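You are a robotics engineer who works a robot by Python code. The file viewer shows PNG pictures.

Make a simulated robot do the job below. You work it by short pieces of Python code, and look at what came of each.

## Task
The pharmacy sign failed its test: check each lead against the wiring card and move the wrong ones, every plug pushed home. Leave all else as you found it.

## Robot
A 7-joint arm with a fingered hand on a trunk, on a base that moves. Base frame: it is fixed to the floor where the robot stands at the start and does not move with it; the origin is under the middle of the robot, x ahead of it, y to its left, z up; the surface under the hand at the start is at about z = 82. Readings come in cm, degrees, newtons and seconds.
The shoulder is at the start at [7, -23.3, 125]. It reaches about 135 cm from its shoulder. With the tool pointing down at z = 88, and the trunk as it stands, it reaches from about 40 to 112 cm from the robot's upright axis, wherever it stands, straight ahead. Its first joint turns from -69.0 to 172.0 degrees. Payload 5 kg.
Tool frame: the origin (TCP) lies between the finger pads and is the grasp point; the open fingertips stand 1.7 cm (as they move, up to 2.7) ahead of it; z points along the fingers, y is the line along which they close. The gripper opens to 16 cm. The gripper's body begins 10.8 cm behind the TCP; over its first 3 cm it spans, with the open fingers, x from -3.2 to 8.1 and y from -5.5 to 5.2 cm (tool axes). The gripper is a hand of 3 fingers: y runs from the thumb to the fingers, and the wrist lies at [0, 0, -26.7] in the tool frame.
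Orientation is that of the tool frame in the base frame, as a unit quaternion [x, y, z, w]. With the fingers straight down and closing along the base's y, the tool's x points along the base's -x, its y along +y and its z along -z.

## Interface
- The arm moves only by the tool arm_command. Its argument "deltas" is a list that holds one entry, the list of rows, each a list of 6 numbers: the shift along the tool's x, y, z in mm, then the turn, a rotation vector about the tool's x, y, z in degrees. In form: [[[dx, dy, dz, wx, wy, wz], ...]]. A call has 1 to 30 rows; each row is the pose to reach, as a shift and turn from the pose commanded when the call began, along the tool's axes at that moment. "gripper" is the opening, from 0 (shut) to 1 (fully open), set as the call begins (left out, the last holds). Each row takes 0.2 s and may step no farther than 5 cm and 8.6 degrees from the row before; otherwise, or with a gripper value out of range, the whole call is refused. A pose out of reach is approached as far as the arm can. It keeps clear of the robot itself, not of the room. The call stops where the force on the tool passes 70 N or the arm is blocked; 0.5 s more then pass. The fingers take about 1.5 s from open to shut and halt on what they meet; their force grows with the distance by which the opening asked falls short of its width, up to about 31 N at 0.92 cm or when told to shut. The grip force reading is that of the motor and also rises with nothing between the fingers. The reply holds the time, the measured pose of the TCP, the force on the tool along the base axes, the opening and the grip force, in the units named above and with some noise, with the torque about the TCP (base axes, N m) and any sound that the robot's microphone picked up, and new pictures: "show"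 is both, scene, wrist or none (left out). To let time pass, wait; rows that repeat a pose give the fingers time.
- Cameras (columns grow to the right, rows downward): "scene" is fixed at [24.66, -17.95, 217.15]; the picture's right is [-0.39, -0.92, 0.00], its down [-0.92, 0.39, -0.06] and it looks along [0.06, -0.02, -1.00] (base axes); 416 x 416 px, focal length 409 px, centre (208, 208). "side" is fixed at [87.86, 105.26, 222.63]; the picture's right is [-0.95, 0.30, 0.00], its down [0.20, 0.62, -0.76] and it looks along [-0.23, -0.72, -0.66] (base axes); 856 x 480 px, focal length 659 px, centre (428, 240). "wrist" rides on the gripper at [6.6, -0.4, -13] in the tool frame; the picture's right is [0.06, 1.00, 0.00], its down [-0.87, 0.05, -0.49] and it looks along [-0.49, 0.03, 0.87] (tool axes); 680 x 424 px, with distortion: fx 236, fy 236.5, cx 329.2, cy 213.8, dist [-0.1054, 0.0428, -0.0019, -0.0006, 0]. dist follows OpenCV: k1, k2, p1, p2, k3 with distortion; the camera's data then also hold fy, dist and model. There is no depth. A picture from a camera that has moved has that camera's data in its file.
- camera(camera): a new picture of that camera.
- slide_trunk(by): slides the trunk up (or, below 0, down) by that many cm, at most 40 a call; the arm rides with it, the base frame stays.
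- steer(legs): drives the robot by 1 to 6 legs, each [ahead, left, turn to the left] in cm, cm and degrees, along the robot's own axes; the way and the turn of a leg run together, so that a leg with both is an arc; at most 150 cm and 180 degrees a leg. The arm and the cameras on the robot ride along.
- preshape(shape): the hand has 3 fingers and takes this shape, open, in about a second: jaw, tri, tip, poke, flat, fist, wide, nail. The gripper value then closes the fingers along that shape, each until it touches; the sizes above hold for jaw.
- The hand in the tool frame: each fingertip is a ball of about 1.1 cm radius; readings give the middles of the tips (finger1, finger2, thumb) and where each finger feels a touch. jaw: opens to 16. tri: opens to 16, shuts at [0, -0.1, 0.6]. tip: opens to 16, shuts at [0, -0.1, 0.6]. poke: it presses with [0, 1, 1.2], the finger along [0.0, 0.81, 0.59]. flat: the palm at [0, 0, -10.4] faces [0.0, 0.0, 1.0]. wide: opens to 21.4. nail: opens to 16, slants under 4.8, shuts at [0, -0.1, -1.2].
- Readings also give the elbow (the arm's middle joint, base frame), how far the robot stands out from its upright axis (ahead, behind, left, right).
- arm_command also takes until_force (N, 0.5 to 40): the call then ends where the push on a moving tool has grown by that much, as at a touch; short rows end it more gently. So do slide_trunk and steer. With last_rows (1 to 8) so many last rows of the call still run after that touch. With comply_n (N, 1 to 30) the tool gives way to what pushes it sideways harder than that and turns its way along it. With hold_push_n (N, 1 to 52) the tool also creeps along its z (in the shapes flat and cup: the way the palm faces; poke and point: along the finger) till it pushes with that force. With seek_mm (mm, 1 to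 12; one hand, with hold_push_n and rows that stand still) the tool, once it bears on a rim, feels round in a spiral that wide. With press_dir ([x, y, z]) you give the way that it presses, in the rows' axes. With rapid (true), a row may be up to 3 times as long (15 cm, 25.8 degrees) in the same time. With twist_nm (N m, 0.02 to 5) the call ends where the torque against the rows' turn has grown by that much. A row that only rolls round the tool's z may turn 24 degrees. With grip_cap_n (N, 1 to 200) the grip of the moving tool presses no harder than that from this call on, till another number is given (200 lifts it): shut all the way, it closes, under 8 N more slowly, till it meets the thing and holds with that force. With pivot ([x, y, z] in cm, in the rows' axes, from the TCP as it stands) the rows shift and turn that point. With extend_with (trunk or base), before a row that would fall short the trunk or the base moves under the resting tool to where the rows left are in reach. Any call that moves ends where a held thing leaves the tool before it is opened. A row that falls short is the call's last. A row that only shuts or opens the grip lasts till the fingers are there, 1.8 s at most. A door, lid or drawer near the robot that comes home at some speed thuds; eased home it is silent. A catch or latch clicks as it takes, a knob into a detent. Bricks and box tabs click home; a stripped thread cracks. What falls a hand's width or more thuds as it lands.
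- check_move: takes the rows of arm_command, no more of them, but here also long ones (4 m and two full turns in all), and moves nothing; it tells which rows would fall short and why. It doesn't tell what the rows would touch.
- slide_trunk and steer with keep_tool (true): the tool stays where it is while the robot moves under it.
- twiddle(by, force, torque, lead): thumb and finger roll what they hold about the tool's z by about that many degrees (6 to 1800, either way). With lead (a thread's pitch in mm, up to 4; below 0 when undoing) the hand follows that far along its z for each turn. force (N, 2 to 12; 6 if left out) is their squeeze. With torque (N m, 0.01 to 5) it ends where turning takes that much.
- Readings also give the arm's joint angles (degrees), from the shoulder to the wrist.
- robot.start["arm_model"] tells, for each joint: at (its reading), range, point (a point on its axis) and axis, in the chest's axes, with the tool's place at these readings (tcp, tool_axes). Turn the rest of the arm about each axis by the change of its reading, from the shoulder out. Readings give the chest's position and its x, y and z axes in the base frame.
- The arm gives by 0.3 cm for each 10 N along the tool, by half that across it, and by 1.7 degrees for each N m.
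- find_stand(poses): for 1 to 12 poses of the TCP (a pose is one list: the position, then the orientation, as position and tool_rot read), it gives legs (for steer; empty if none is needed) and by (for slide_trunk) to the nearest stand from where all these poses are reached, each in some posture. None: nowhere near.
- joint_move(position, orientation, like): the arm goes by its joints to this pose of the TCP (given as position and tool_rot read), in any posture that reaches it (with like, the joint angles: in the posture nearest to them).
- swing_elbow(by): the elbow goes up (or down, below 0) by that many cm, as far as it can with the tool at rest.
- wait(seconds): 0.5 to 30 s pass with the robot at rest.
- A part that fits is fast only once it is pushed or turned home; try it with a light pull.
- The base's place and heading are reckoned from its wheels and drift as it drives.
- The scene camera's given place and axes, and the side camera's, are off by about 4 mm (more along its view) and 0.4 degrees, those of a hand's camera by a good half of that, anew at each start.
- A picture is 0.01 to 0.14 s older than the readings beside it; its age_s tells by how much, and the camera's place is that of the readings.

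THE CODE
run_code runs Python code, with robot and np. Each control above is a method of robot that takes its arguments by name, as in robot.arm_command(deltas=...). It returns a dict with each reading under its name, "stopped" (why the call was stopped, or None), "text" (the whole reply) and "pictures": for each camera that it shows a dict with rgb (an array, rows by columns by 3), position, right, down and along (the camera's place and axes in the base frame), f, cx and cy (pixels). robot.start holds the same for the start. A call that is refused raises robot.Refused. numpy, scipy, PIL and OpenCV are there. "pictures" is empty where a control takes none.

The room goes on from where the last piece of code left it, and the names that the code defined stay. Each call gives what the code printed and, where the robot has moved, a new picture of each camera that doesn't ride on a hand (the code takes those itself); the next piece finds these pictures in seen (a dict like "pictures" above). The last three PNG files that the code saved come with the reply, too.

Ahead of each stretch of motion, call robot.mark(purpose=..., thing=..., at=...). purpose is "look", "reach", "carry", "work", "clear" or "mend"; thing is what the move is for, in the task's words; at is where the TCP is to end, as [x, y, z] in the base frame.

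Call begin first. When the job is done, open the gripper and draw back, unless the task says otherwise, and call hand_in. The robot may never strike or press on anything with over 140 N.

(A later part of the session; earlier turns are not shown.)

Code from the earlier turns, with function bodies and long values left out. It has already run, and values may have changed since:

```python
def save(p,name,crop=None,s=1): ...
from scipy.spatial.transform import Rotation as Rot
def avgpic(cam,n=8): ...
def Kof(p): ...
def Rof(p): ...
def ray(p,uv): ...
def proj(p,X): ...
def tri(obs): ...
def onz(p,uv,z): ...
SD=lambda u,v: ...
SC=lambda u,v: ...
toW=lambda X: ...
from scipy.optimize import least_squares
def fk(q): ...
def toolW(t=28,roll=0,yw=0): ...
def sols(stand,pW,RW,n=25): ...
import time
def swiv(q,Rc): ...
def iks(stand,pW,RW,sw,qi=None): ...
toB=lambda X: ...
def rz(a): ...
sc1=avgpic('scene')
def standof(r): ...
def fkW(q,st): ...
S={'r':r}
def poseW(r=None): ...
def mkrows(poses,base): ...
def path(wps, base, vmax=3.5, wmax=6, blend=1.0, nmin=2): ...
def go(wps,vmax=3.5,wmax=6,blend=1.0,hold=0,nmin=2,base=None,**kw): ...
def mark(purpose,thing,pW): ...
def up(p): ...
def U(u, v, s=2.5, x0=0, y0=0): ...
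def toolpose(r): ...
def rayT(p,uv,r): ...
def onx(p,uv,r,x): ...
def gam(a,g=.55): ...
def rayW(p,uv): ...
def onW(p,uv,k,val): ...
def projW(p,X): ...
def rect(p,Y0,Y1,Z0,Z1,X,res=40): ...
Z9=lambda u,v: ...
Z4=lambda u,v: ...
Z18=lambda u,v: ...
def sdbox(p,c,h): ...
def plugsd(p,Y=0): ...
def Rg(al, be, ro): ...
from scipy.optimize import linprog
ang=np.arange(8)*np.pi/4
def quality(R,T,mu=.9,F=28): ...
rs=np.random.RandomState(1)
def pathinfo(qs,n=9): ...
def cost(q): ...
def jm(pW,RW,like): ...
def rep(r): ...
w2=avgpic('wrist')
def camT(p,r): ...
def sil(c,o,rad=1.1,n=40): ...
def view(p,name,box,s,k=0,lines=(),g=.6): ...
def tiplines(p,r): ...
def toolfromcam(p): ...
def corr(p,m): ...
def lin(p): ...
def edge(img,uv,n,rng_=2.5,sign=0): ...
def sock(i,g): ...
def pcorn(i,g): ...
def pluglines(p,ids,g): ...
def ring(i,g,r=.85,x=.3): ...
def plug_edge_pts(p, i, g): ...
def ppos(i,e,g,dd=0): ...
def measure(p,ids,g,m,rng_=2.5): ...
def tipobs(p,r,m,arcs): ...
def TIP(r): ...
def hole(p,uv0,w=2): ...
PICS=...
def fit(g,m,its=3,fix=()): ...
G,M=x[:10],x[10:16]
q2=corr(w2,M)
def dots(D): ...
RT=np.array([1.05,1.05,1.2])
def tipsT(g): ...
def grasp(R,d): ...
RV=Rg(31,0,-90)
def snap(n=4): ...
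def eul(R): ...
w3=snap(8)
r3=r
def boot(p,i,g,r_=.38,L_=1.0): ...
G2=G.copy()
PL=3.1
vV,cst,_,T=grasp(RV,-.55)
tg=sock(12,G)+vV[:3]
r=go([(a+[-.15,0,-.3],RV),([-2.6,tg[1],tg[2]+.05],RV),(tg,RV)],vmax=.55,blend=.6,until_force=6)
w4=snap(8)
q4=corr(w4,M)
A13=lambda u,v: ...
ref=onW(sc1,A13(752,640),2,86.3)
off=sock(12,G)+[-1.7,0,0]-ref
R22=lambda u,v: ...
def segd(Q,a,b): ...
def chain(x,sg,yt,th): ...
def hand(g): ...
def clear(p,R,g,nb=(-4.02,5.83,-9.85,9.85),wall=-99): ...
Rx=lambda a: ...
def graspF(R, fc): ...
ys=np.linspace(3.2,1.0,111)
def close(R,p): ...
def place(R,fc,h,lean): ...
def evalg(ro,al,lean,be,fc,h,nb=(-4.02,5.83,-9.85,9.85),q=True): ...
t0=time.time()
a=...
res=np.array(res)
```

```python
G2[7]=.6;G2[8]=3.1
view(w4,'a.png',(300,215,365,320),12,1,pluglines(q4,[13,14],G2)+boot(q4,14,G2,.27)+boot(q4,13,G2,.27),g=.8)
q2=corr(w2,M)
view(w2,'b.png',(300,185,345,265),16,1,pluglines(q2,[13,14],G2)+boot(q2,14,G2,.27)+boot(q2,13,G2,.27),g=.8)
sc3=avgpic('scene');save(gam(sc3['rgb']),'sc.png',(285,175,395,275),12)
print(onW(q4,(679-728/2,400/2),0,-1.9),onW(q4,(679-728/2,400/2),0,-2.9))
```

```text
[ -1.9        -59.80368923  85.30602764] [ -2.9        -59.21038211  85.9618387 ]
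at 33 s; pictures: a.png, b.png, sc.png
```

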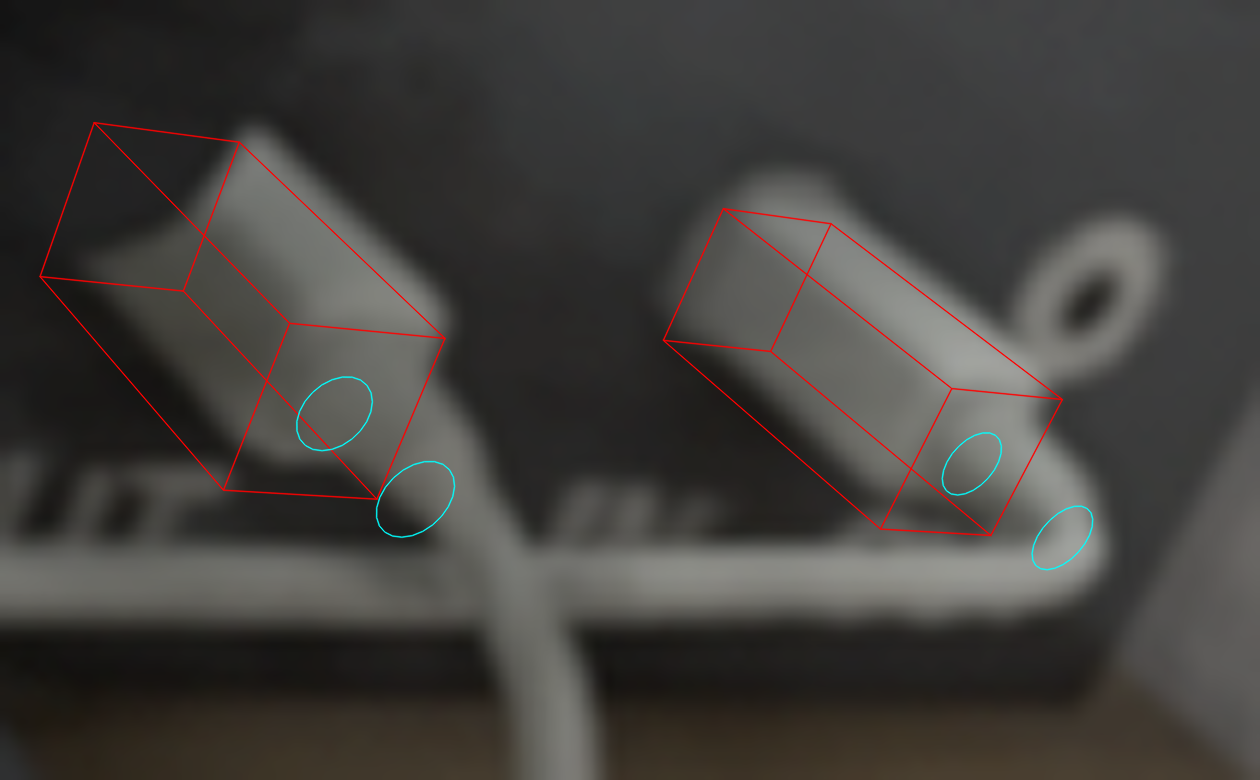

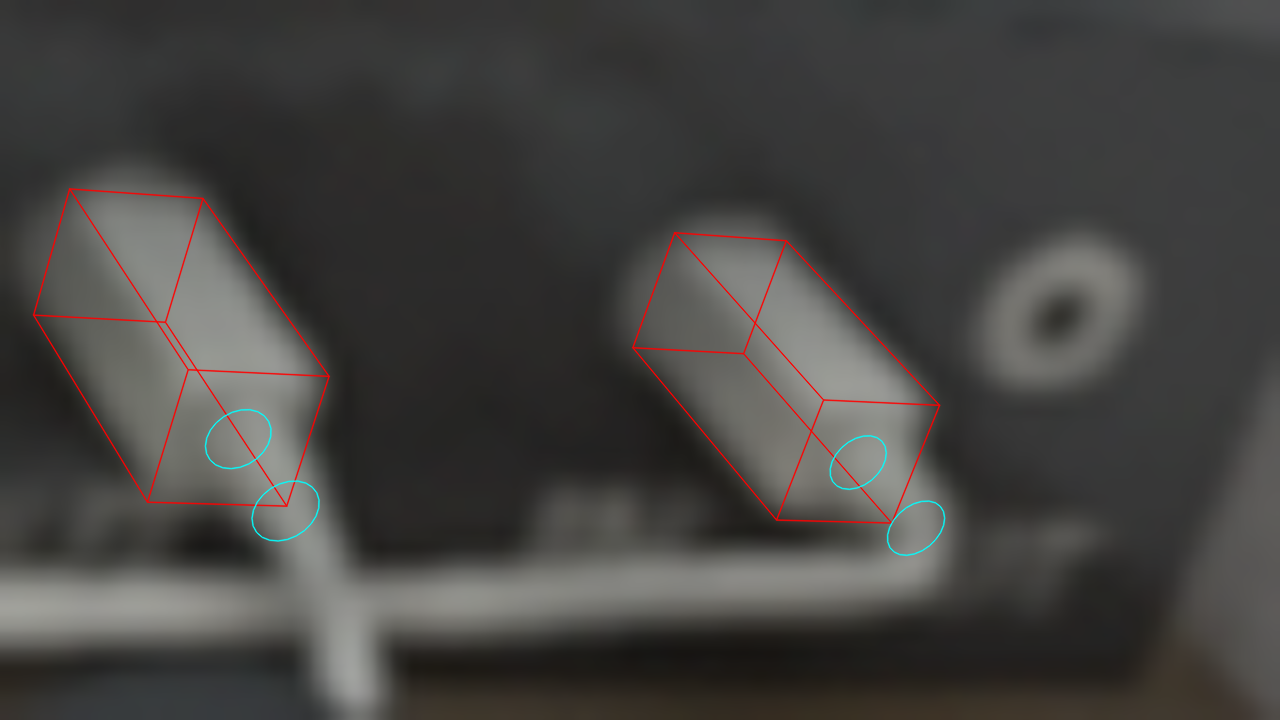

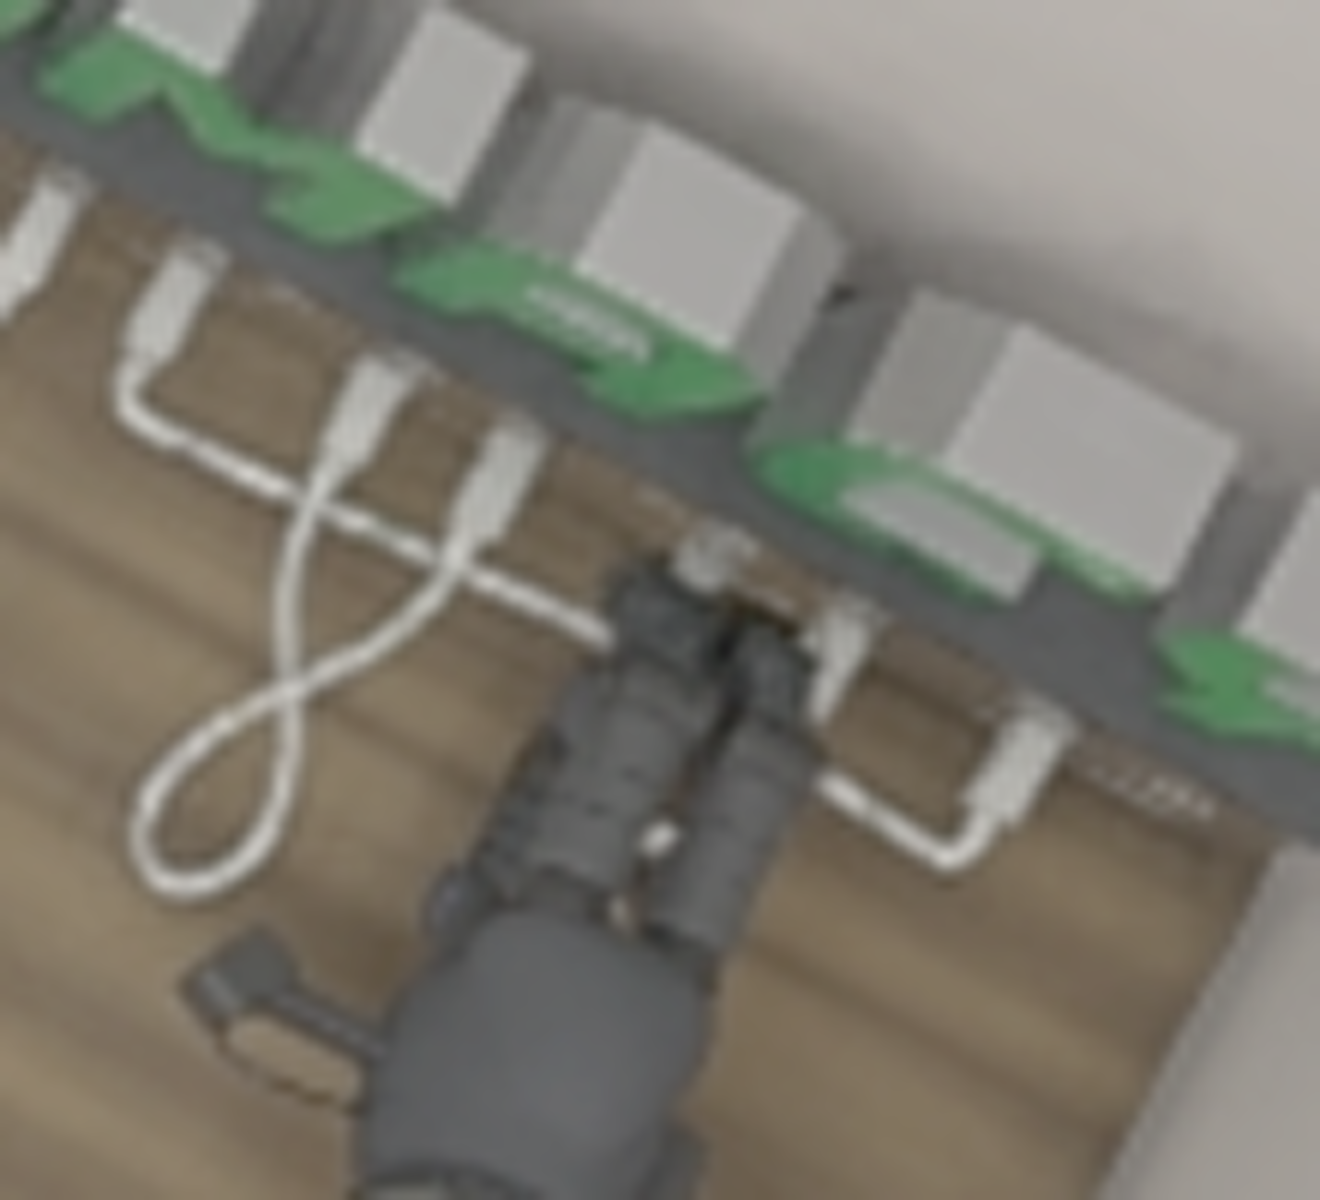

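```python
HW=.6
def own(Q,roll,rb):
    L=Q@Rx(roll);c=np.clip(L,[-PL,-HW,-HW],[0,HW,HW]);d=np.linalg.norm(L-c,axis=1)
    a=np.c_[np.clip(L[:,0],-7,-PL),np.zeros((len(L),2))];v=L-a;n=np.linalg.norm(v,axis=1);d2=n-rb;c2=a+v/np.maximum(n,1e-6)[:,None]*rb
    m=d2<d;return np.where(m,d2,d),np.where(m[:,None],c2,c)@Rx(roll).T
def close(R,p,roll=0,rb=.27):
    T=[];yy=[];C=[]
    for k,(x,sg,z,ymin) in enumerate([(1.5,1,.58,1.08),(-1.5,1,.58,1.08),(0,-1,.5,1.22)]):
        Q=np.c_[np.full(len(ys),x),sg*ys,np.full(len(ys),z)]@R.T+p;d,c=own(Q,roll,rb);d=d-RT[k];j=np.argmax(d<0)
        if j==0 and d[0]<0: return None
        if d[j]>=0: T.append(Q[-3]);yy.append(0);C.append(np.full(3,np.nan));continue
        f=d[j-1]/(d[j-1]-d[j]);T.append(Q[j-1]+f*(Q[j]-Q[j-1]));yy.append(ys[j-1]+f*(ys[j]-ys[j-1])-ymin);C.append(c[j])
    return np.array(T),np.array(yy),np.array(C)
def place(R,fc,h,lean,roll=0):
    upv=Rx(-lean)@np.array([0,0,1.]);p=-R@np.array([0,0,.55])+h*upv+[-2.3,0,0]
    for it in range(5):
        c=close(R,p,roll)
        if c is None: return None
        T,yy,C=c;k=np.argmax(T[:2,0]);p=p+R[:,1]*(.7*yy[k]+.3*yy[1-k]-yy[2])/2;p[0]+=-fc-T[:2,0].max()
    c=close(R,p,roll)
    return None if c is None else (p,*c)
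def qual(R,T,C,mu=.8,F=28):
    if np.isnan(C).any(): return np.zeros(6)
    N=(C-T);N/=np.linalg.norm(N,axis=1)[:,None];cols=[];yf=np.zeros((3,24))
    for i in range(3):
        a=np.cross(N[i],[.3,.5,.81]);a/=np.linalg.norm(a);b=np.cross(N[i],a)
        for k,t in enumerate(ang):
            f=N[i]+mu*(np.cos(t)*a+np.sin(t)*b);cols.append(np.r_[f,np.cross(C[i]-[1.,0,0],f)]);yf[i,i*8+k]=f@R[:,1]
    G_=np.array(cols).T;out=[]
    for w in ([1,0,0],[-1,0,0],[0,1,0],[0,-1,0],[0,0,1],[0,0,-1]):
        s=linprog(np.r_[np.zeros(24),-1],A_eq=np.r_[np.c_[G_,np.r_[w,0,0,0]],[np.r_[yf[2],0]]],b_eq=np.r_[np.zeros(6),F],A_ub=np.c_[np.r_[yf[:2],np.ones((1,24))],np.zeros(3)],b_ub=[-.1*F,-.1*F,3.2*F],bounds=(0,None))
        out.append(-s.fun if s.status==0 else 0)
    return np.array(out)
def show(ro,al,lean,be,fc,h,roll=0,nb=(-4.02,5.83,-9.85,9.85)):
    R=Rx(-lean)@Rg(al,be,ro);c=place(R,fc,h,lean,roll)
    if c is None: return
    p,T,yy,C=c;cl=clear(p,R,2*yy.max()+.5,nb)
    print(ro,al,lean,be,fc,h,roll,'|',cl[:4].round(2),yy.round(2),'d',(T[:,0]+PL).round(2),'z',T[:,2].round(2),qual(R,T,C).round(0))
    return R,p
for a in [(0,55,2,-14,1.35,.3),(0,55,6,-10,1.35,.25),(0,60,8,-8,1.35,.25)]: show(*a)
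for al in (50,60,70,80):
  for lean,h in ((12,.5),(20,.3),(26,.15)):
    for be in (0,8):
        show(180,al,lean,be,1.35,h,-lean)
st=standof(S['r'])
for nm,R,j7 in (('ro0+',Rx(-2)@Rg(55,-14,0),150),('ro0-',Rx(-2)@Rg(55,-14,0),-150),('ro180',Rx(-20)@Rg(60,8,180),-20)):
  for Y in (0,-30,-49,-69):
    qi=np.array([40,30,-60,90,-50,-40,j7*1.])
    for sw in (35,60,90,120):
        q,e,cst=iks(st,np.array([-.5,Y,86.7]),R,sw,qi);qi=q
        if cst<.01: print(nm,Y,sw,q.round(0),e.round(0))
```

```text
0 55 2 -14 1.35 0.3 0 | [2.84 0.48 0.31 0.21] [0.33 0.75 0.46] d [ 1.75 -0.74  1.26] z [ 1.19 -0.54  0.28] [21. 70.  3. 12.  6.  3.]
0 55 6 -10 1.35 0.25 0 | [2.91 0.39 0.08 0.18] [0.4  0.6  0.46] d [ 1.75 -0.7   1.04] z [ 1.24 -0.49  0.1 ] [18. 75.  3. 12.  8.  2.]
0 60 8 -8 1.35 0.25 0 | [3.06 0.35 0.11 0.34] [0.48 0.43 0.46] d [ 1.75 -0.82  0.88] z [ 1.19 -0.35  0.04] [38. 12. 10.  3. 20.  2.]
180 50 12 0 1.35 0.5 -12 | [2.53 0.32 0.09 0.45] [0.59 0.32 0.4 ] d [-0.55  1.75  0.55] z [-0.79  1.15  0.9 ] [ 0.  0. 16.  0.  0.  0.]
180 50 12 8 1.35 0.5 -12 | [ 2.54  0.43 -0.05  0.54] [0.77 0.21 0.38] d [-0.6   1.75  0.96] z [-0.78  1.15  0.9 ] [ 0.  0. 10.  0.  0.  0.]
180 50 20 0 1.35 0.3 -20 | [ 2.13  0.32 -0.17  0.27] [0.52 0.46 0.47] d [-0.55  1.75  0.55] z [-1.16  0.68  0.93] [ 0. 39. 23.  0.  3.  0.]
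180 50 20 8 1.35 0.3 -20 | [ 2.14  0.4  -0.18  0.23] [0.71 0.34 0.45] d [-0.58  1.75  0.99] z [-1.15  0.68  0.93] [ 0. 64. 17.  0.  6.  0.]
180 50 26 0 1.35 0.15 -26 | [ 1.84  0.32 -0.73 -0.43] [0.46 0.52 0.5 ] d [-0.55  1.75  0.55] z [-1.39  0.31  0.96] [ 0. 45. 23.  0.  5.  0.]
180 50 26 8 1.35 0.15 -26 | [ 1.87  0.39 -0.71 -0.38] [0.66 0.41 0.48] d [-0.56  1.75  1.01] z [-1.39  0.31  0.96] [25. 71. 17.  3.  9.  5.]
180 60 12 0 1.35 0.5 -12 | [2.75 0.32 0.22 0.54] [0.34 0.5  0.45] d [-0.85  1.75  0.41] z [-0.54  0.9   0.91] [ 0.  0. 23.  0. 12.  0.]
180 60 12 8 1.35 0.5 -12 | [2.79 0.38 0.14 0.68] [0.57 0.36 0.43] d [-0.85  1.75  0.85] z [-0.54  0.9   0.91] [ 0.  0. 17.  0. 13.  0.]
180 60 20 0 1.35 0.3 -20 | [ 2.31  0.32 -0.2   0.12] [0.25 0.58 0.48] d [-0.85  1.75  0.41] z [-0.87  0.43  0.94] [42. 25. 23.  2. 14.  3.]
180 60 20 8 1.35 0.3 -20 | [ 2.42  0.36 -0.11  0.33] [0.49 0.45 0.46] d [-0.83  1.75  0.87] z [-0.87  0.43  0.94] [ 7. 63. 17.  1.  2.  2.]
180 60 26 0 1.35 0.15 -26 | [ 1.99  0.32 -0.8  -0.41] [0.22 0.62 0.5 ] d [-0.85  1.75  0.41] z [-1.1   0.08  0.96] [ 0. 39.  0.  0.  0.  0.]
180 60 26 8 1.35 0.15 -26 | [ 2.15  0.35 -0.64 -0.29] [0.48 0.48 0.48] d [-0.82  1.75  0.88] z [-1.11  0.08  0.96] [11. 64. 17.  2.  3.  8.]
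180 70 12 0 1.35 0.5 -12 | [2.96 0.31 0.22 0.52] [0.32 0.58 0.5 ] d [-1.07  1.75  0.31] z [-0.31  0.64  0.91] [36. 25. 24.  1.  8.  1.]
180 70 12 8 1.35 0.5 -12 | [3.01 0.36 0.2  0.73] [0.57 0.43 0.47] d [-1.06  1.75  0.77] z [-0.31  0.64  0.91] [32. 31. 18.  3.  8.  4.]
180 70 20 0 1.35 0.3 -20 | [ 2.51  0.31 -0.29 -0.03] [0.28 0.62 0.52] d [-1.07  1.75  0.31] z [-0.67  0.18  0.94] [42. 35. 24.  4. 10.  6.]
180 70 20 8 1.35 0.3 -20 | [ 2.62  0.35 -0.25  0.25] [0.53 0.47 0.49] d [-1.05  1.75  0.78] z [-0.67  0.18  0.94] [38. 30. 17.  7. 12.  5.]
180 70 26 0 1.35 0.15 -26 | [ 2.19  0.31 -0.83 -0.28] [0.24 0.63 0.52] d [-1.07  1.75  0.31] z [-0.9  -0.15  0.97] [41. 29. 24.  6.  8.  4.]
180 70 26 8 1.35 0.15 -26 | [ 2.36  0.35 -0.73 -0.35] [0.49 0.49 0.49] d [-1.04  1.75  0.78] z [-0.9  -0.15  0.97] [38. 19. 17.  8. 10.  3.]
180 80 12 0 1.35 0.5 -12 | [3.19 0.31 0.21 0.58] [0.28 0.62 0.52] d [-1.2   1.75  0.26] z [-0.07  0.37  0.91] [27. 37. 25.  4.  5.  7.]
180 80 12 8 1.35 0.5 -12 | [3.26 0.35 0.25 0.76] [0.55 0.47 0.49] d [-1.19  1.75  0.73] z [-0.07  0.37  0.91] [24. 41. 18.  6.  5.  9.]
180 80 20 0 1.35 0.3 -20 | [ 2.74  0.31 -0.41 -0.08] [0.29 0.62 0.53] d [-1.2   1.75  0.26] z [-0.44 -0.07  0.94] [39. 41. 26.  6.  8. 10.]
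180 80 20 8 1.35 0.3 -20 | [ 2.85  0.35 -0.42  0.26] [0.56 0.47 0.5 ] d [-1.19  1.75  0.73] z [-0.44 -0.07  0.94] [36. 43. 19.  8.  9.  8.]
180 80 26 0 1.35 0.15 -26 | [ 2.42  0.31 -0.86 -0.51] [0.29 0.63 0.52] d [-1.2   1.75  0.26] z [-0.7  -0.38  0.97] [42. 40. 23.  6.  8.  8.]
180 80 26 8 1.35 0.15 -26 | [ 2.57  0.35 -0.86 -0.31] [0.55 0.48 0.5 ] d [-1.19  1.75  0.73] z [-0.7  -0.38  0.97] [38. 43. 18.  9. 10.  7.]
ro0+ 0 35 [ 22.  10. -69. 102.  33. -80. 113.] [-56. -25. 101.]
ro0+ -30 35 [ 17.  21. -32. 101. -34. -66. 147.] [-65. -33. 102.]
ro0+ -30 60 [ 31.  31. -53. 100. -40. -60. 172.] [-61. -45. 111.]
ro0+ -49 35 [ 21.  24. -19.  89. -45. -55. 142.] [-64. -38. 105.]
ro0+ -49 60 [ 32.  37. -44.  90. -42. -45. 163.] [-65. -49. 115.]
ro0+ -69 35 [ 30.  28. -13.  68. -48. -43. 131.] [-60. -44. 111.]
ro0+ -69 60 [ 38.  39. -39.  69. -44. -30. 150.] [-63. -52. 119.]
ro0+ -69 90 [ 57.  47. -78.  71. -33. -17. 172.] [-61. -59. 130.]
ro0- 0 60 [  45.   13.  -81.  100.  -58.  -75. -144.] [-42. -35. 113.]
ro0- 0 90 [  67.    7. -108.  100.  -61.  -60. -112.] [-29. -36. 130.]
ro0- 0 120 [  85.   -6. -131.  101.  -52.  -47.  -91.] [-20. -28. 145.]
ro0- -30 90 [  60.   36.  -94.  101.  -36.  -49. -158.] [-51. -55. 128.]
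ro0- -30 120 [  84.   27. -129.  101.  -26.  -42. -136.] [-39. -53. 144.]
ro0- -49 90 [  60.   45.  -89.   91.  -31.  -33. -172.] [-59. -59. 131.]
ro0- -49 120 [  82.   39. -125.   91.  -20.  -27. -154.] [-50. -59. 144.]
ro0- -69 120 [  79.   44. -120.   72.  -18.   -8. -166.] [-54. -60. 142.]
ro180 0 35 [ 30.   9. -64.  99. -49. -86. -18.] [-49. -28. 105.]
ro180 0 60 [ 48.   7. -82.  95. -82. -73.  33.] [-37. -32. 115.]
ro180 0 90 [  68.    3. -108.   96.  -73.  -57.   51.] [-27. -33. 130.]
ro180 0 120 [  86.   -9. -131.   98.  -59.  -42.   66.] [-19. -25. 145.]
ro180 -30 35 [ 19.  20. -34. 100. -35. -72. -59.] [-63. -33. 103.]
ro180 -30 60 [ 37.  30. -59.  99. -49. -63. -23.] [-57. -46. 114.]
ro180 -30 90 [ 63.  33. -95.  99. -46. -51.   4.] [-48. -53. 130.]
ro180 -30 120 [  85.   23. -128.  100.  -36.  -41.   25.] [-36. -51. 145.]
ro180 -49 35 [ 22.  23. -21.  89. -44. -61. -65.] [-63. -38. 105.]
ro180 -49 60 [ 35.  36. -46.  89. -46. -51. -41.] [-62. -49. 115.]
ro180 -49 90 [ 59.  43. -86.  90. -38. -39. -17.] [-57. -58. 130.]
ro180 -49 120 [  83.   36. -125.   91.  -27.  -30.    4.] [-47. -58. 145.]
ro180 -69 35 [ 30.  27. -14.  69. -46. -49. -77.] [-60. -44. 111.]
ro180 -69 60 [ 40.  38. -40.  70. -45. -36. -56.] [-61. -52. 119.]
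ro180 -69 90 [ 59.  45. -80.  71. -36. -22. -33.] [-59. -59. 131.]
ro180 -69 120 [  80.   42. -121.   72.  -23.  -12.  -11.] [-52. -60. 143.]
at 33 s; pictures: none, as the robot has not moved
```

```python
def qual(R,T,C,mu=.8,F=28,lo=.38):
    if np.isnan(C).any(): return np.zeros(6)
    N=(C-T);N/=np.linalg.norm(N,axis=1)[:,None];cols=[];yf=np.zeros((3,24))
    for i in range(3):
        a=np.cross(N[i],[.3,.5,.81]);a/=np.linalg.norm(a);b=np.cross(N[i],a)
        for k,t in enumerate(ang):
            f=N[i]+mu*(np.cos(t)*a+np.sin(t)*b);cols.append(np.r_[f,np.cross(C[i]-[1.,0,0],f)]);yf[i,i*8+k]=f@R[:,1]
    G_=np.array(cols).T;out=[]
    for w in ([1,0,0],[-1,0,0],[0,1,0],[0,-1,0],[0,0,1],[0,0,-1]):
        s=linprog(np.r_[np.zeros(24),-1],A_eq=np.r_[np.c_[G_,np.r_[w,0,0,0]],[np.r_[yf[2],0]]],b_eq=np.r_[np.zeros(6),F],A_ub=np.c_[np.r_[yf[:2],np.ones((1,24))],np.zeros(3)],b_ub=[-lo*F,-lo*F,3.2*F],bounds=(0,None))
        out.append(-s.fun if s.status==0 else 0)
    return np.array(out)
OUTN=(4.02,-5.83,-9.85,9.85);INN=(-4.02,5.83,-9.85,9.85)
for al in (68,76,84):
  for lean,h in ((0,.45),(-5,.35),(-9,.2)):
    for be in (3,7,12):
        show(180,al,lean,be,1.3,h,0,OUTN)
print('IN')
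for al in (68,76,84):
  for lean,h in ((8,.55),(12,.45),(15,.35)):
        show(180,al,lean,7,1.3,h,0,INN)
```

```text
180 68 0 3 1.3 0.45 0 | [3.24 0.27 0.3  0.08] [0.4  0.52 0.49] d [-0.97  1.8   0.55] z [-0.14  0.98  0.5 ] [37. 27. 12.  3. 10.  2.]
180 68 0 7 1.3 0.45 0 | [3.24 0.3  0.28 0.23] [0.53 0.45 0.48] d [-0.97  1.8   0.78] z [-0.14  0.98  0.5 ] [32. 26.  9.  3. 10.  3.]
180 68 0 12 1.3 0.45 0 | [3.24 0.38 0.13 0.34] [0.7  0.38 0.47] d [-0.99  1.8   1.07] z [-0.14  0.98  0.5 ] [19. 18.  5.  4. 10.  3.]
180 68 -5 3 1.3 0.35 0 | [3.29 0.27 0.43 0.19] [0.35 0.55 0.49] d [-0.97  1.8   0.56] z [-0.13  1.02  0.24] [41. 34. 11.  6. 13.  4.]
180 68 -5 7 1.3 0.35 0 | [3.27 0.29 0.45 0.38] [0.48 0.48 0.48] d [-0.96  1.8   0.79] z [-0.13  1.02  0.24] [32. 31.  8.  7. 13.  5.]
180 68 -5 12 1.3 0.35 0 | [3.27 0.36 0.32 0.47] [0.65 0.41 0.48] d [-0.97  1.8   1.07] z [-0.13  1.02  0.24] [18. 21.  5.  7. 13.  4.]
180 68 -9 3 1.3 0.2 0 | [3.07 0.27 0.13 0.21] [0.3  0.61 0.52] d [-0.96  1.8   0.56] z [-0.19  0.99 -0.04] [40. 27.  5.  6. 16.  3.]
180 68 -9 7 1.3 0.2 0 | [3.07 0.29 0.12 0.39] [0.43 0.54 0.51] d [-0.95  1.8   0.8 ] z [-0.19  0.99 -0.04] [30. 22.  4.  7. 16.  3.]
180 68 -9 12 1.3 0.2 0 | [3.07 0.34 0.06 0.54] [0.6  0.46 0.5 ] d [-0.95  1.8   1.09] z [-0.19  0.99 -0.04] [16. 15.  3.  7. 14.  2.]
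180 76 0 3 1.3 0.45 0 | [3.44 0.27 0.13 0.2 ] [0.39 0.56 0.51] d [-1.1  1.8  0.5] z [0.06 0.78 0.5 ] [35. 37. 12.  5.  8.  5.]
180 76 0 7 1.3 0.45 0 | [3.44 0.29 0.12 0.36] [0.52 0.48 0.5 ] d [-1.09  1.8   0.74] z [0.06 0.78 0.5 ] [32. 36.  9.  6.  8.  6.]
180 76 0 12 1.3 0.45 0 | [ 3.44  0.37 -0.03  0.44] [0.7  0.4  0.49] d [-1.11  1.8   1.02] z [0.06 0.78 0.5 ] [18. 28.  5.  7.  7.  6.]
180 76 -5 3 1.3 0.35 0 | [3.37 0.27 0.27 0.33] [0.36 0.58 0.51] d [-1.1  1.8  0.5] z [0.07 0.83 0.24] [40. 40. 11.  6. 10.  7.]
180 76 -5 7 1.3 0.35 0 | [3.37 0.29 0.28 0.5 ] [0.49 0.51 0.5 ] d [-1.09  1.8   0.74] z [0.07 0.83 0.24] [31. 41.  8.  7. 10.  7.]
180 76 -5 12 1.3 0.35 0 | [3.36 0.36 0.14 0.58] [0.67 0.43 0.5 ] d [-1.1   1.8   1.03] z [0.07 0.83 0.24] [18. 33.  5.  7.  9.  7.]
180 76 -9 3 1.3 0.2 0 | [3.07 0.27 0.21 0.36] [0.34 0.61 0.53] d [-1.09  1.8   0.51] z [ 0.01  0.8  -0.03] [39. 36.  7.  6.  9.  6.]
180 76 -9 7 1.3 0.2 0 | [3.08 0.29 0.22 0.53] [0.47 0.54 0.52] d [-1.08  1.8   0.75] z [ 0.01  0.8  -0.03] [29. 36.  6.  7.  9.  5.]
180 76 -9 12 1.3 0.2 0 | [3.06 0.35 0.15 0.64] [0.64 0.47 0.52] d [-1.08  1.8   1.04] z [ 0.01  0.8  -0.03] [15. 28.  3.  7.  9.  4.]
180 84 0 3 1.3 0.45 0 | [ 3.64  0.27 -0.02  0.33] [0.37 0.57 0.51] d [-1.17  1.8   0.48] z [0.26 0.58 0.5 ] [27. 42. 12.  6.  5.  9.]
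180 84 0 7 1.3 0.45 0 | [ 3.64  0.28 -0.02  0.49] [0.5  0.49 0.5 ] d [-1.16  1.8   0.71] z [0.26 0.58 0.5 ] [25. 45.  9.  7.  5. 10.]
180 84 0 12 1.3 0.45 0 | [ 3.64  0.36 -0.16  0.55] [0.68 0.41 0.49] d [-1.17  1.8   1.  ] z [0.26 0.58 0.5 ] [17. 40.  5.  7.  5. 10.]
180 84 -5 3 1.3 0.35 0 | [3.37 0.27 0.13 0.47] [0.35 0.58 0.51] d [-1.17  1.8   0.48] z [0.28 0.62 0.24] [37. 43. 11.  6.  7. 11.]
180 84 -5 7 1.3 0.35 0 | [3.37 0.28 0.13 0.63] [0.48 0.51 0.5 ] d [-1.16  1.8   0.71] z [0.28 0.62 0.24] [31. 44.  8.  7.  7. 11.]
180 84 -5 12 1.3 0.35 0 | [ 3.36  0.35 -0.02  0.7 ] [0.67 0.43 0.5 ] d [-1.17  1.8   1.  ] z [0.28 0.62 0.24] [18. 40.  5.  7.  7. 10.]
180 84 -9 3 1.3 0.2 0 | [3.07 0.27 0.19 0.52] [0.36 0.6  0.53] d [-1.17  1.8   0.48] z [ 0.22  0.59 -0.03] [36. 38.  8.  6.  5.  9.]
180 84 -9 7 1.3 0.2 0 | [3.08 0.28 0.2  0.68] [0.49 0.53 0.52] d [-1.16  1.8   0.72] z [ 0.22  0.59 -0.03] [28. 39.  6.  7.  5.  8.]
180 84 -9 12 1.3 0.2 0 | [3.06 0.35 0.05 0.75] [0.67 0.45 0.52] d [-1.16  1.8   1.01] z [ 0.22  0.59 -0.03] [15. 33.  3.  7.  5.  7.]
IN
180 68 8 7 1.3 0.55 0 | [ 3.12  0.31 -0.01  0.53] [0.61 0.42 0.48] d [-0.98  1.8   0.78] z [-0.22  0.87  0.85] [35. 24.  9.  3. 10.  3.]
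180 68 12 7 1.3 0.45 0 | [2.92 0.31 0.06 0.6 ] [0.62 0.44 0.5 ] d [-0.98  1.8   0.78] z [-0.41  0.66  0.88] [37. 25.  9.  5. 12.  6.]
180 68 15 7 1.3 0.35 0 | [2.75 0.31 0.09 0.63] [0.62 0.45 0.5 ] d [-0.98  1.8   0.79] z [-0.57  0.47  0.88] [38. 24.  9.  5. 13.  5.]
180 76 8 7 1.3 0.55 0 | [3.32 0.3  0.04 0.56] [0.59 0.46 0.5 ] d [-1.1   1.8   0.73] z [-0.03  0.66  0.85] [31. 33.  9.  6.  7.  7.]
180 76 12 7 1.3 0.45 0 | [3.11 0.31 0.08 0.61] [0.62 0.46 0.51] d [-1.11  1.8   0.74] z [-0.22  0.45  0.88] [35. 32.  9.  5.  8.  6.]
180 76 15 7 1.3 0.35 0 | [2.93 0.31 0.11 0.63] [0.63 0.48 0.52] d [-1.11  1.8   0.74] z [-0.38  0.27  0.89] [36. 29.  9.  4. 10.  5.]
180 84 8 7 1.3 0.55 0 | [3.53 0.29 0.08 0.6 ] [0.55 0.48 0.5 ] d [-1.17  1.8   0.71] z [0.18 0.45 0.85] [21. 37.  9.  6.  4.  7.]
180 84 12 7 1.3 0.45 0 | [3.32 0.29 0.12 0.64] [0.59 0.49 0.52] d [-1.17  1.8   0.72] z [-0.01  0.24  0.89] [27. 31.  9.  4.  4.  5.]
180 84 15 7 1.3 0.35 0 | [3.13 0.3  0.01 0.65] [0.61 0.51 0.54] d [-1.17  1.8   0.72] z [-0.18  0.05  0.89] [32. 26.  9.  3.  5.  3.]
at 33 s; pictures: none, as the robot has not moved
```

```python
def stdgrasp(lean,al=70,be=4,h=.33,fc=1.3):
    R=Rx(-lean)@Rg(al,be,180);p,T,yy,C=place(R,fc,h,lean,0);return R,p
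RO,pO=stdgrasp(-5);print(pO.round(2),eul(RO));show(180,70,-5,4,1.3,.33,0,OUTN)
def pathclear(ps,g,skip=()):
    out=[]
    for p,R in ps:
        s0=sock(9,G);nb=[sock(i,G)[1]-s0[1] for i in range(15) if i not in skip]
        out.append(clear(p-s0,R,g,nb,-78.5-s0[1]))
    return np.array(out)
def Rmid(Ra,Rb,f): return Ra@Rot.from_rotvec(f*Rot.from_matrix(Ra.T@Rb).as_rotvec()).as_matrix()
a=S['act'][0].copy();S['cmd']=(a+[.1,0,-.05],S['act'][1])
tg=sock(9,G)+pO
wps=[(a+[-1.2,0,1.2],RV),(a+[-3.5,1.5,5.5],Rmid(RV,RO,.15)),(tg+[-2.5,-2,6],Rmid(RV,RO,.92)),(tg+[-.3,0,2.2],RO)]
ps=path(wps,S['cmd'],3.2,7,2.5);print(len(ps),pathclear(ps,2.0).min(0))
rows=np.round(mkrows(ps,S['cmd']),3).tolist();print(robot.check_move(deltas=[rows])['text'])
mark('mend','white lead plug in letter M OUT',tg+[-.3,0,2.2])
r=go(wps,3.2,7,2.5,gripper=1.7/16)
w5=snap(8);r5=r;print(S['cmd'][0].round(2),S['act'][0].round(2),eul(S['act'][1]))
q5=corr(w5,M)
save(gam(up(w5),.7),'w.png',s=2)
view(w5,'a.png',(230,130,430,260),7,2,pluglines(q5,[8,9,10],G2))
```

```text
[-2.79 -0.15  0.84] [  69.07   17.21 -165.91]
180 70 -5 4 1.3 0.33 0 | [3.32 0.28 0.38 0.25] [0.38 0.55 0.5 ] d [-1.   1.8  0.6] z [-0.1   0.96  0.22] [40. 36. 10.  6. 13.  6.]
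19 [ 1.63168644  0.60698354  1.22109568  0.6227719  12.98584394]
every row is in reach
fingertips at the last pose, as now bent (base frame): [[22.1, -45.5, 88.3], [23.9, -47.6, 89.3], [19.9, -49.3, 88.5]]
t 37.3 stop None p [ -0.91 -43.6   89.26] al/be/ro [  68.7   17.9 -165.1] F [ 0.5  1.3 -0.3] M [-0.01  0.07 -0.02] open 1.79 grip 0.0 elb [-56. -52. 122.] q [47, 36, -54, 83, -69, -28, -8] tips [[1.47, 1.86, 0.64], [-1.53, 1.89, 0.67], [-0.02, -1.98, 0.54]]
[ -1.09 -43.78  89.32] [ -0.93 -43.69  89.37] [  68.62   17.92 -165.23]
at 37 s; pictures: scene, side, w.png, a.png
```

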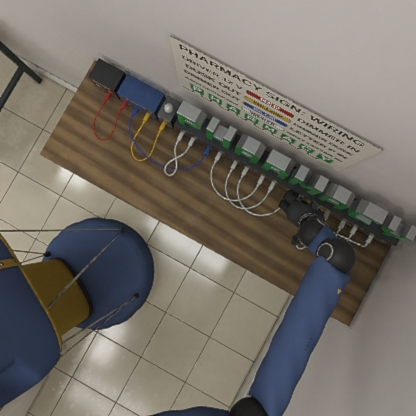

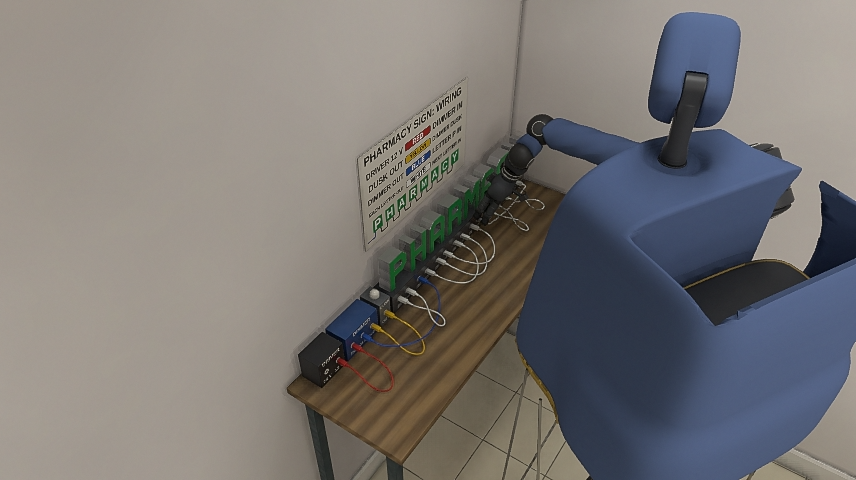

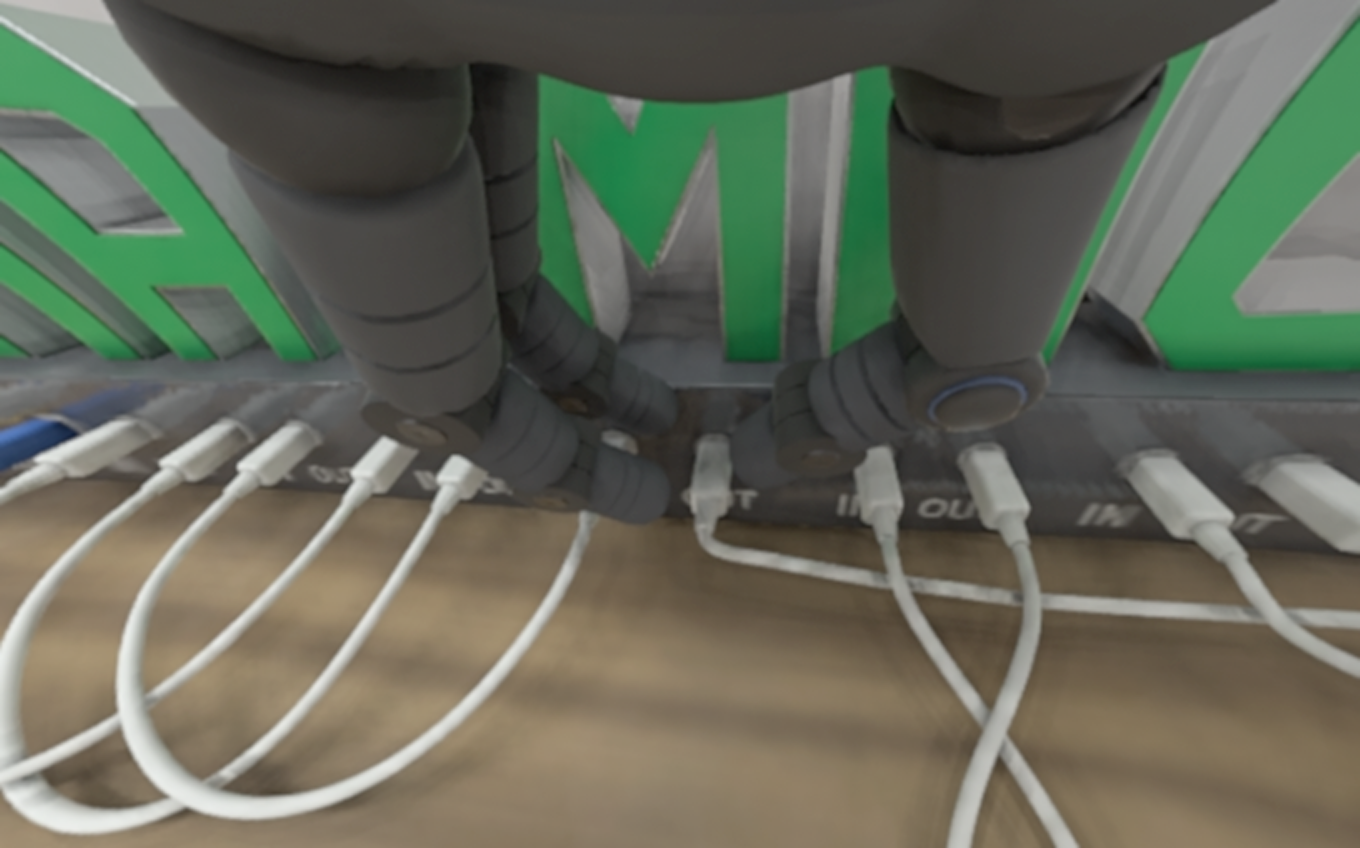

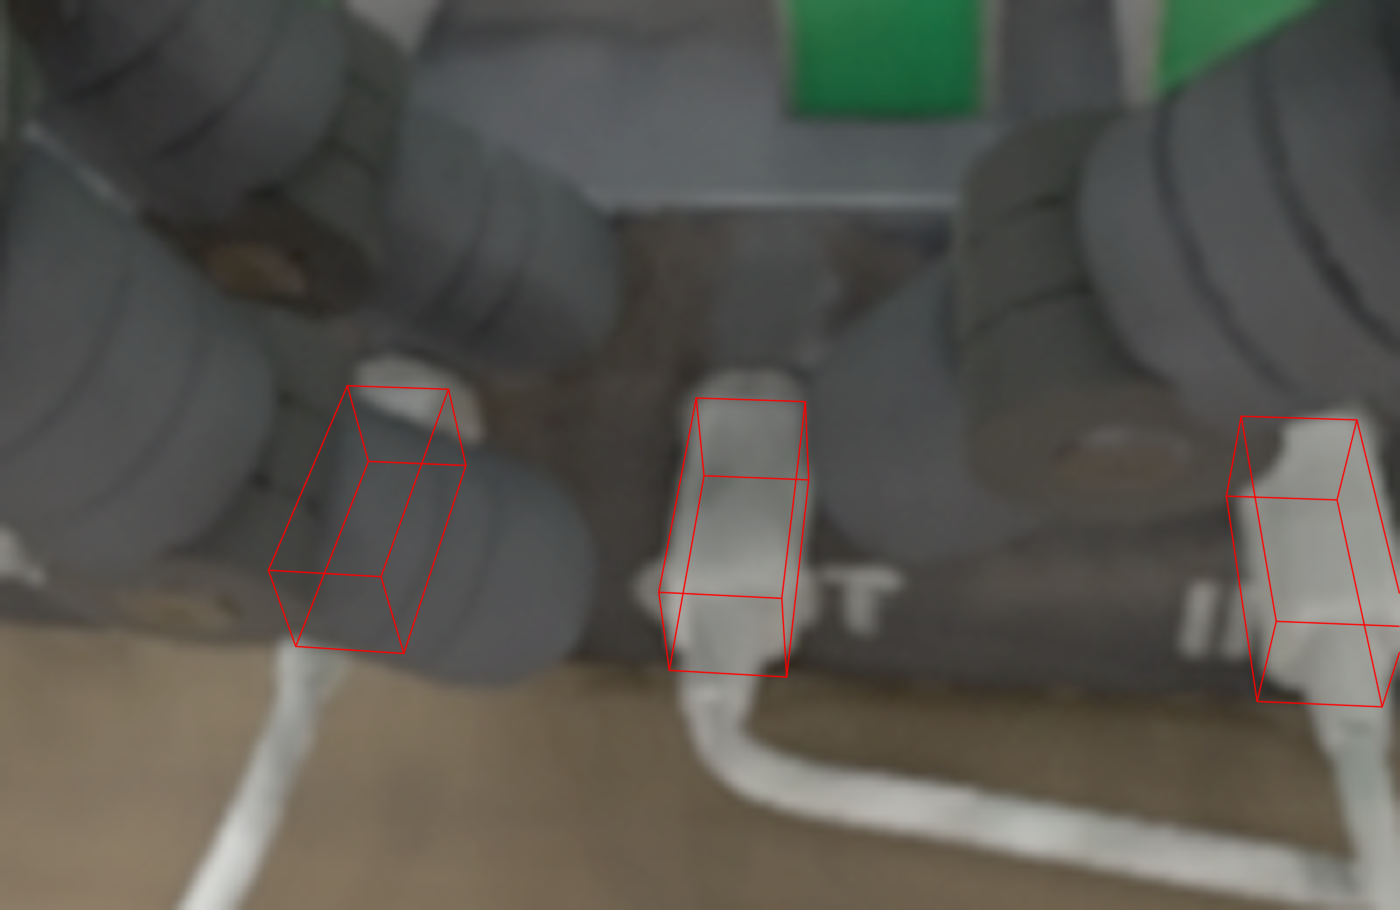

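```python
RC=.17
def ppos2(i,e,g):
    v=np.array([-e[0]*(g[8]-(RC if e[3]==2 else 0)),e[1]*(g[7]-RC),e[2]*(g[7]-RC)]);return sock(i,g)+v
def addpic(p,r,ids,holes=(),arcs=()):
    q=corr(p,M);PICS.append(dict(p=p,r=r,ids=list(ids),holes=[(i,hole(p,projW(q,sock(i,G)+[-.3,0,0])[0],2)) for i in holes],arcs=list(arcs)))
def fit(g,m,its=2):
    x=np.r_[g,m,1.05,1.2,np.zeros(3*len(PICS))]
    for it in range(its):
        for D in PICS:
            if 'o' not in D or it==1: D['o']=measure(D['p'],D['ids'],x[:10],x[10:16],2.8);D['t']=tipobs(D['p'],D['r'],x[10:16],D['arcs'])
        def f(x):
            g,m=x[:10],x[10:16];res=[]
            for j,D in enumerate(PICS):
                q=corr(D['p'],m);dp=x[18+3*j:21+3*j]
                if D['o']:
                    X=np.array([ppos2(i,e,g) for i,e,_,_ in D['o']])+dp;uv=projW(q,X);n=np.array([o[3] for o in D['o']]);e_=np.array([o[2] for o in D['o']])
                    J=np.stack([(projW(q,X+.01*np.eye(3)[k])-uv)/.01 for k in range(3)],-1);sc_=np.linalg.norm(np.einsum('ni,nik->nk',n,J),axis=1)
                    res+=list((np.einsum('ni,ni->n',uv-e_,n)+RC*sc_)/.4)
                for i,h in D['holes']: res+=list((projW(q,sock(i,g)+[-g[9],0,0]+dp)[0]-h)/.2)
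                P_,R_=toolfromcam(D['p'])
                for k,e in D['t']:
                    o,v=ray(q,e);res.append((np.linalg.norm(np.cross(P_+R_@TIP(D['r'])[k]-o,v))-x[16+(k==2)])/.25)
            res+=list(m[:3]/.25)+list(m[3:]/.25)+[g[4]/.15,(g[9]-.3)/.05,(g[5]-9.88)/.07,(g[6]-4)/.05,(g[8]-3.1)/.2]+list(x[18:]/.03)
            return np.array(res)
        s=least_squares(f,x,loss='soft_l1',max_nfev=12);x=s.x
    print(x[:18].round(3),round(s.cost,1),len(s.fun));print('sd',np.sqrt(np.diag(np.linalg.inv(s.jac.T@s.jac)))[:18].round(3));print(x[18:].reshape(-1,3).round(2).tolist())
    return x[:10],x[10:16]
addpic(w3,r3,[10,11,14],[15]);addpic(w5,r5,[3,4,5,6,9,11,12,13],arcs=[(0,(130,260)),(1,(130,250)),(2,(-60,20))])
t0=time.time();G,M=fit(G,M);print(time.time()-t0)
q5=corr(w5,M)
view(w5,'a.png',(40,130,350,230),5,2,pluglines(q5,[9,10,11,12,13],G)+dots(PICS[-1]))
view(w5,'b.png',(430,150,680,230),6,2,pluglines(q5,[3,4,5,6,7],G)+dots(PICS[-1]))
print(sock(9,G))
```

```text
[ 1.89  -0.343 86.382 -0.329  0.055  9.834  4.011  0.601  3.131  0.297  0.057 -0.012  0.146  0.267  0.125 -0.238  1.031  1.196] 77.5 567
sd [0.095 0.104 0.062 0.119 0.089 0.021 0.013 0.003 0.061 0.049 0.041 0.043 0.07  0.112 0.079 0.122 0.032 0.035]
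[[0.01, 0.01, -0.01], [-0.01, 0.01, -0.04], [0.0, 0.0, -0.0], [0.03, -0.05, 0.0], [-0.02, 0.0, 0.16]]
12.583811283111572
[  1.98534572 -43.69236459  86.39781   ]
at 37 s; pictures: a.png, b.png
```

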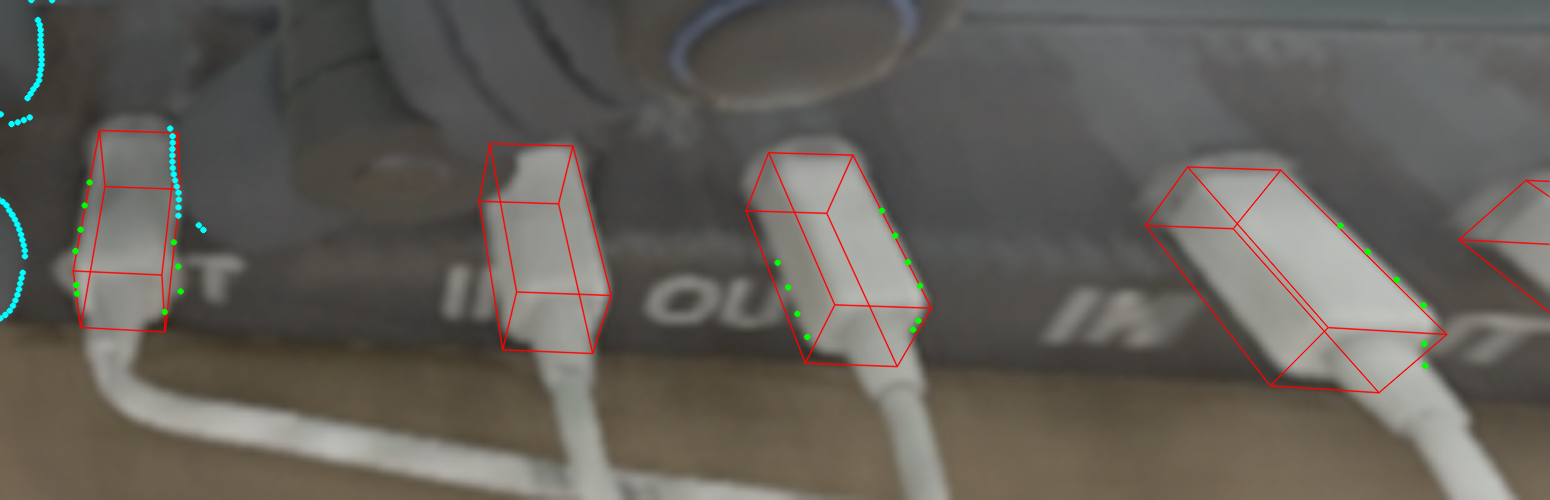

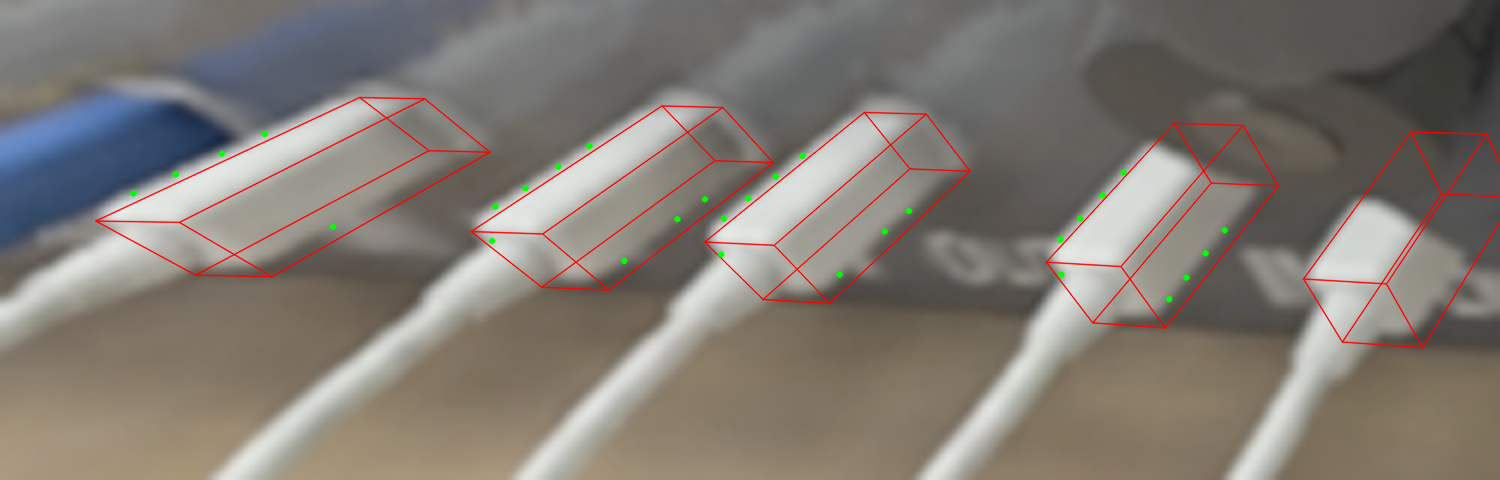

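```python
def localfit(p,ids,holes=(),dp0=None,verbose=True):
    dp=np.array(S.get('dp',[0,0,.16]) if dp0 is None else dp0,float);q=corr(p,M)
    for it in range(2):
        g=G.copy();g[:3]+=dp;o=measure(p,ids,g,M,2.8 if it==0 else 2)
        hs=[(i,hole(p,projW(q,sock(i,g)+[-.3,0,0])[0],3 if it==0 else 2)) for i in holes]
        X0=np.array([ppos2(i,e,G) for i,e,_,_ in o]);n=np.array([a[3] for a in o]);e_=np.array([a[2] for a in o]);uv=projW(q,X0+dp)
        J=np.stack([(projW(q,X0+dp+.01*np.eye(3)[k])-uv)/.01 for k in range(3)],-1);sc_=np.linalg.norm(np.einsum('ni,nik->nk',n,J),axis=1)
        def f(d):
            res=list((np.einsum('ni,ni->n',projW(q,X0+d)-e_,n)+RC*sc_)/.4)
            for i,h in hs: res+=list((projW(q,sock(i,G)+[-.3,0,0]+d)[0]-h)/.25)
            return np.r_[res,(d-[0,0,.16])/[.12,.3,.15]]
        s=least_squares(f,dp,loss='soft_l1');dp=s.x
    if verbose: print('dp',dp.round(2),'n',len(o),'cost',round(s.cost,1),'sd',np.sqrt(np.diag(np.linalg.inv(s.jac.T@s.jac))).round(2))
    return dp
dp=localfit(w5,[5,6,9,11,12]);S['dp']=dp
S['cmd']=S['act'];tg=sock(9,G)+dp+pO
mark('reach','white lead plug in letter M OUT',tg)
r=go([(tg+[-.1,0,1],RO),(tg,RO)],vmax=.6,until_force=4)
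w6=snap(4);print(tg.round(2),S['act'][0].round(2),eul(S['act'][1]))
view(w6,'a.png',(230,130,430,260),7,2,g=.6)
if not r['stopped']:
    mark('work','white lead plug in letter M OUT',tg)
    r=rep(robot.arm_command(deltas=[[[0]*6]],gripper=0,grip_cap_n=20))
    w7=snap(4);print(S['act'][0].round(2),eul(S['act'][1]))
    view(w7,'b.png',(230,130,430,260),7,2,g=.6)
```

```text
dp [-0.01 -0.    0.16] n 48 cost 6.6 sd [0.01 0.01 0.01]
t 38.7 stop None p [ -0.92 -43.96  87.39] al/be/ro [  69.2   17.8 -165.3] F [ 0.1 -0.6  0.6] M [-0.01 -0.02  0.01] open 1.79 grip 0.1 elb [-56. -52. 121.] q [47, 36, -54, 82, -68, -28, -9] tips [[1.47, 1.86, 0.64], [-1.53, 1.89, 0.67], [-0.02, -1.98, 0.54]]
[ -0.81 -43.84  87.4 ] [ -0.96 -43.83  87.3 ] [  69.12   17.6  -165.51]
t 39.8 stop None p [ -0.93 -43.97  87.36] al/be/ro [  69.1   17.8 -165.3] F [1.2 1.  0.7] M [ 0.01 -0.01  0.01] open 0.47 grip 19.9 elb [-56. -52. 121.] q [47, 36, -54, 82, -68, -28, -10] tips [[1.54, 1.11, 0.61], [-1.49, 1.28, 0.69], [-0.02, -1.54, 0.44]]
   > mean force: [0.22, 0.41, 0.26]
   > touch: [[1.43, 0.26, 0.49], [-1.53, 0.58, 0.82], [0.0, -0.61, 0.62]]
[ -0.96 -43.84  87.27] [  69.07   17.56 -165.57]
at 40 s; pictures: scene, side, a.png, b.png
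```

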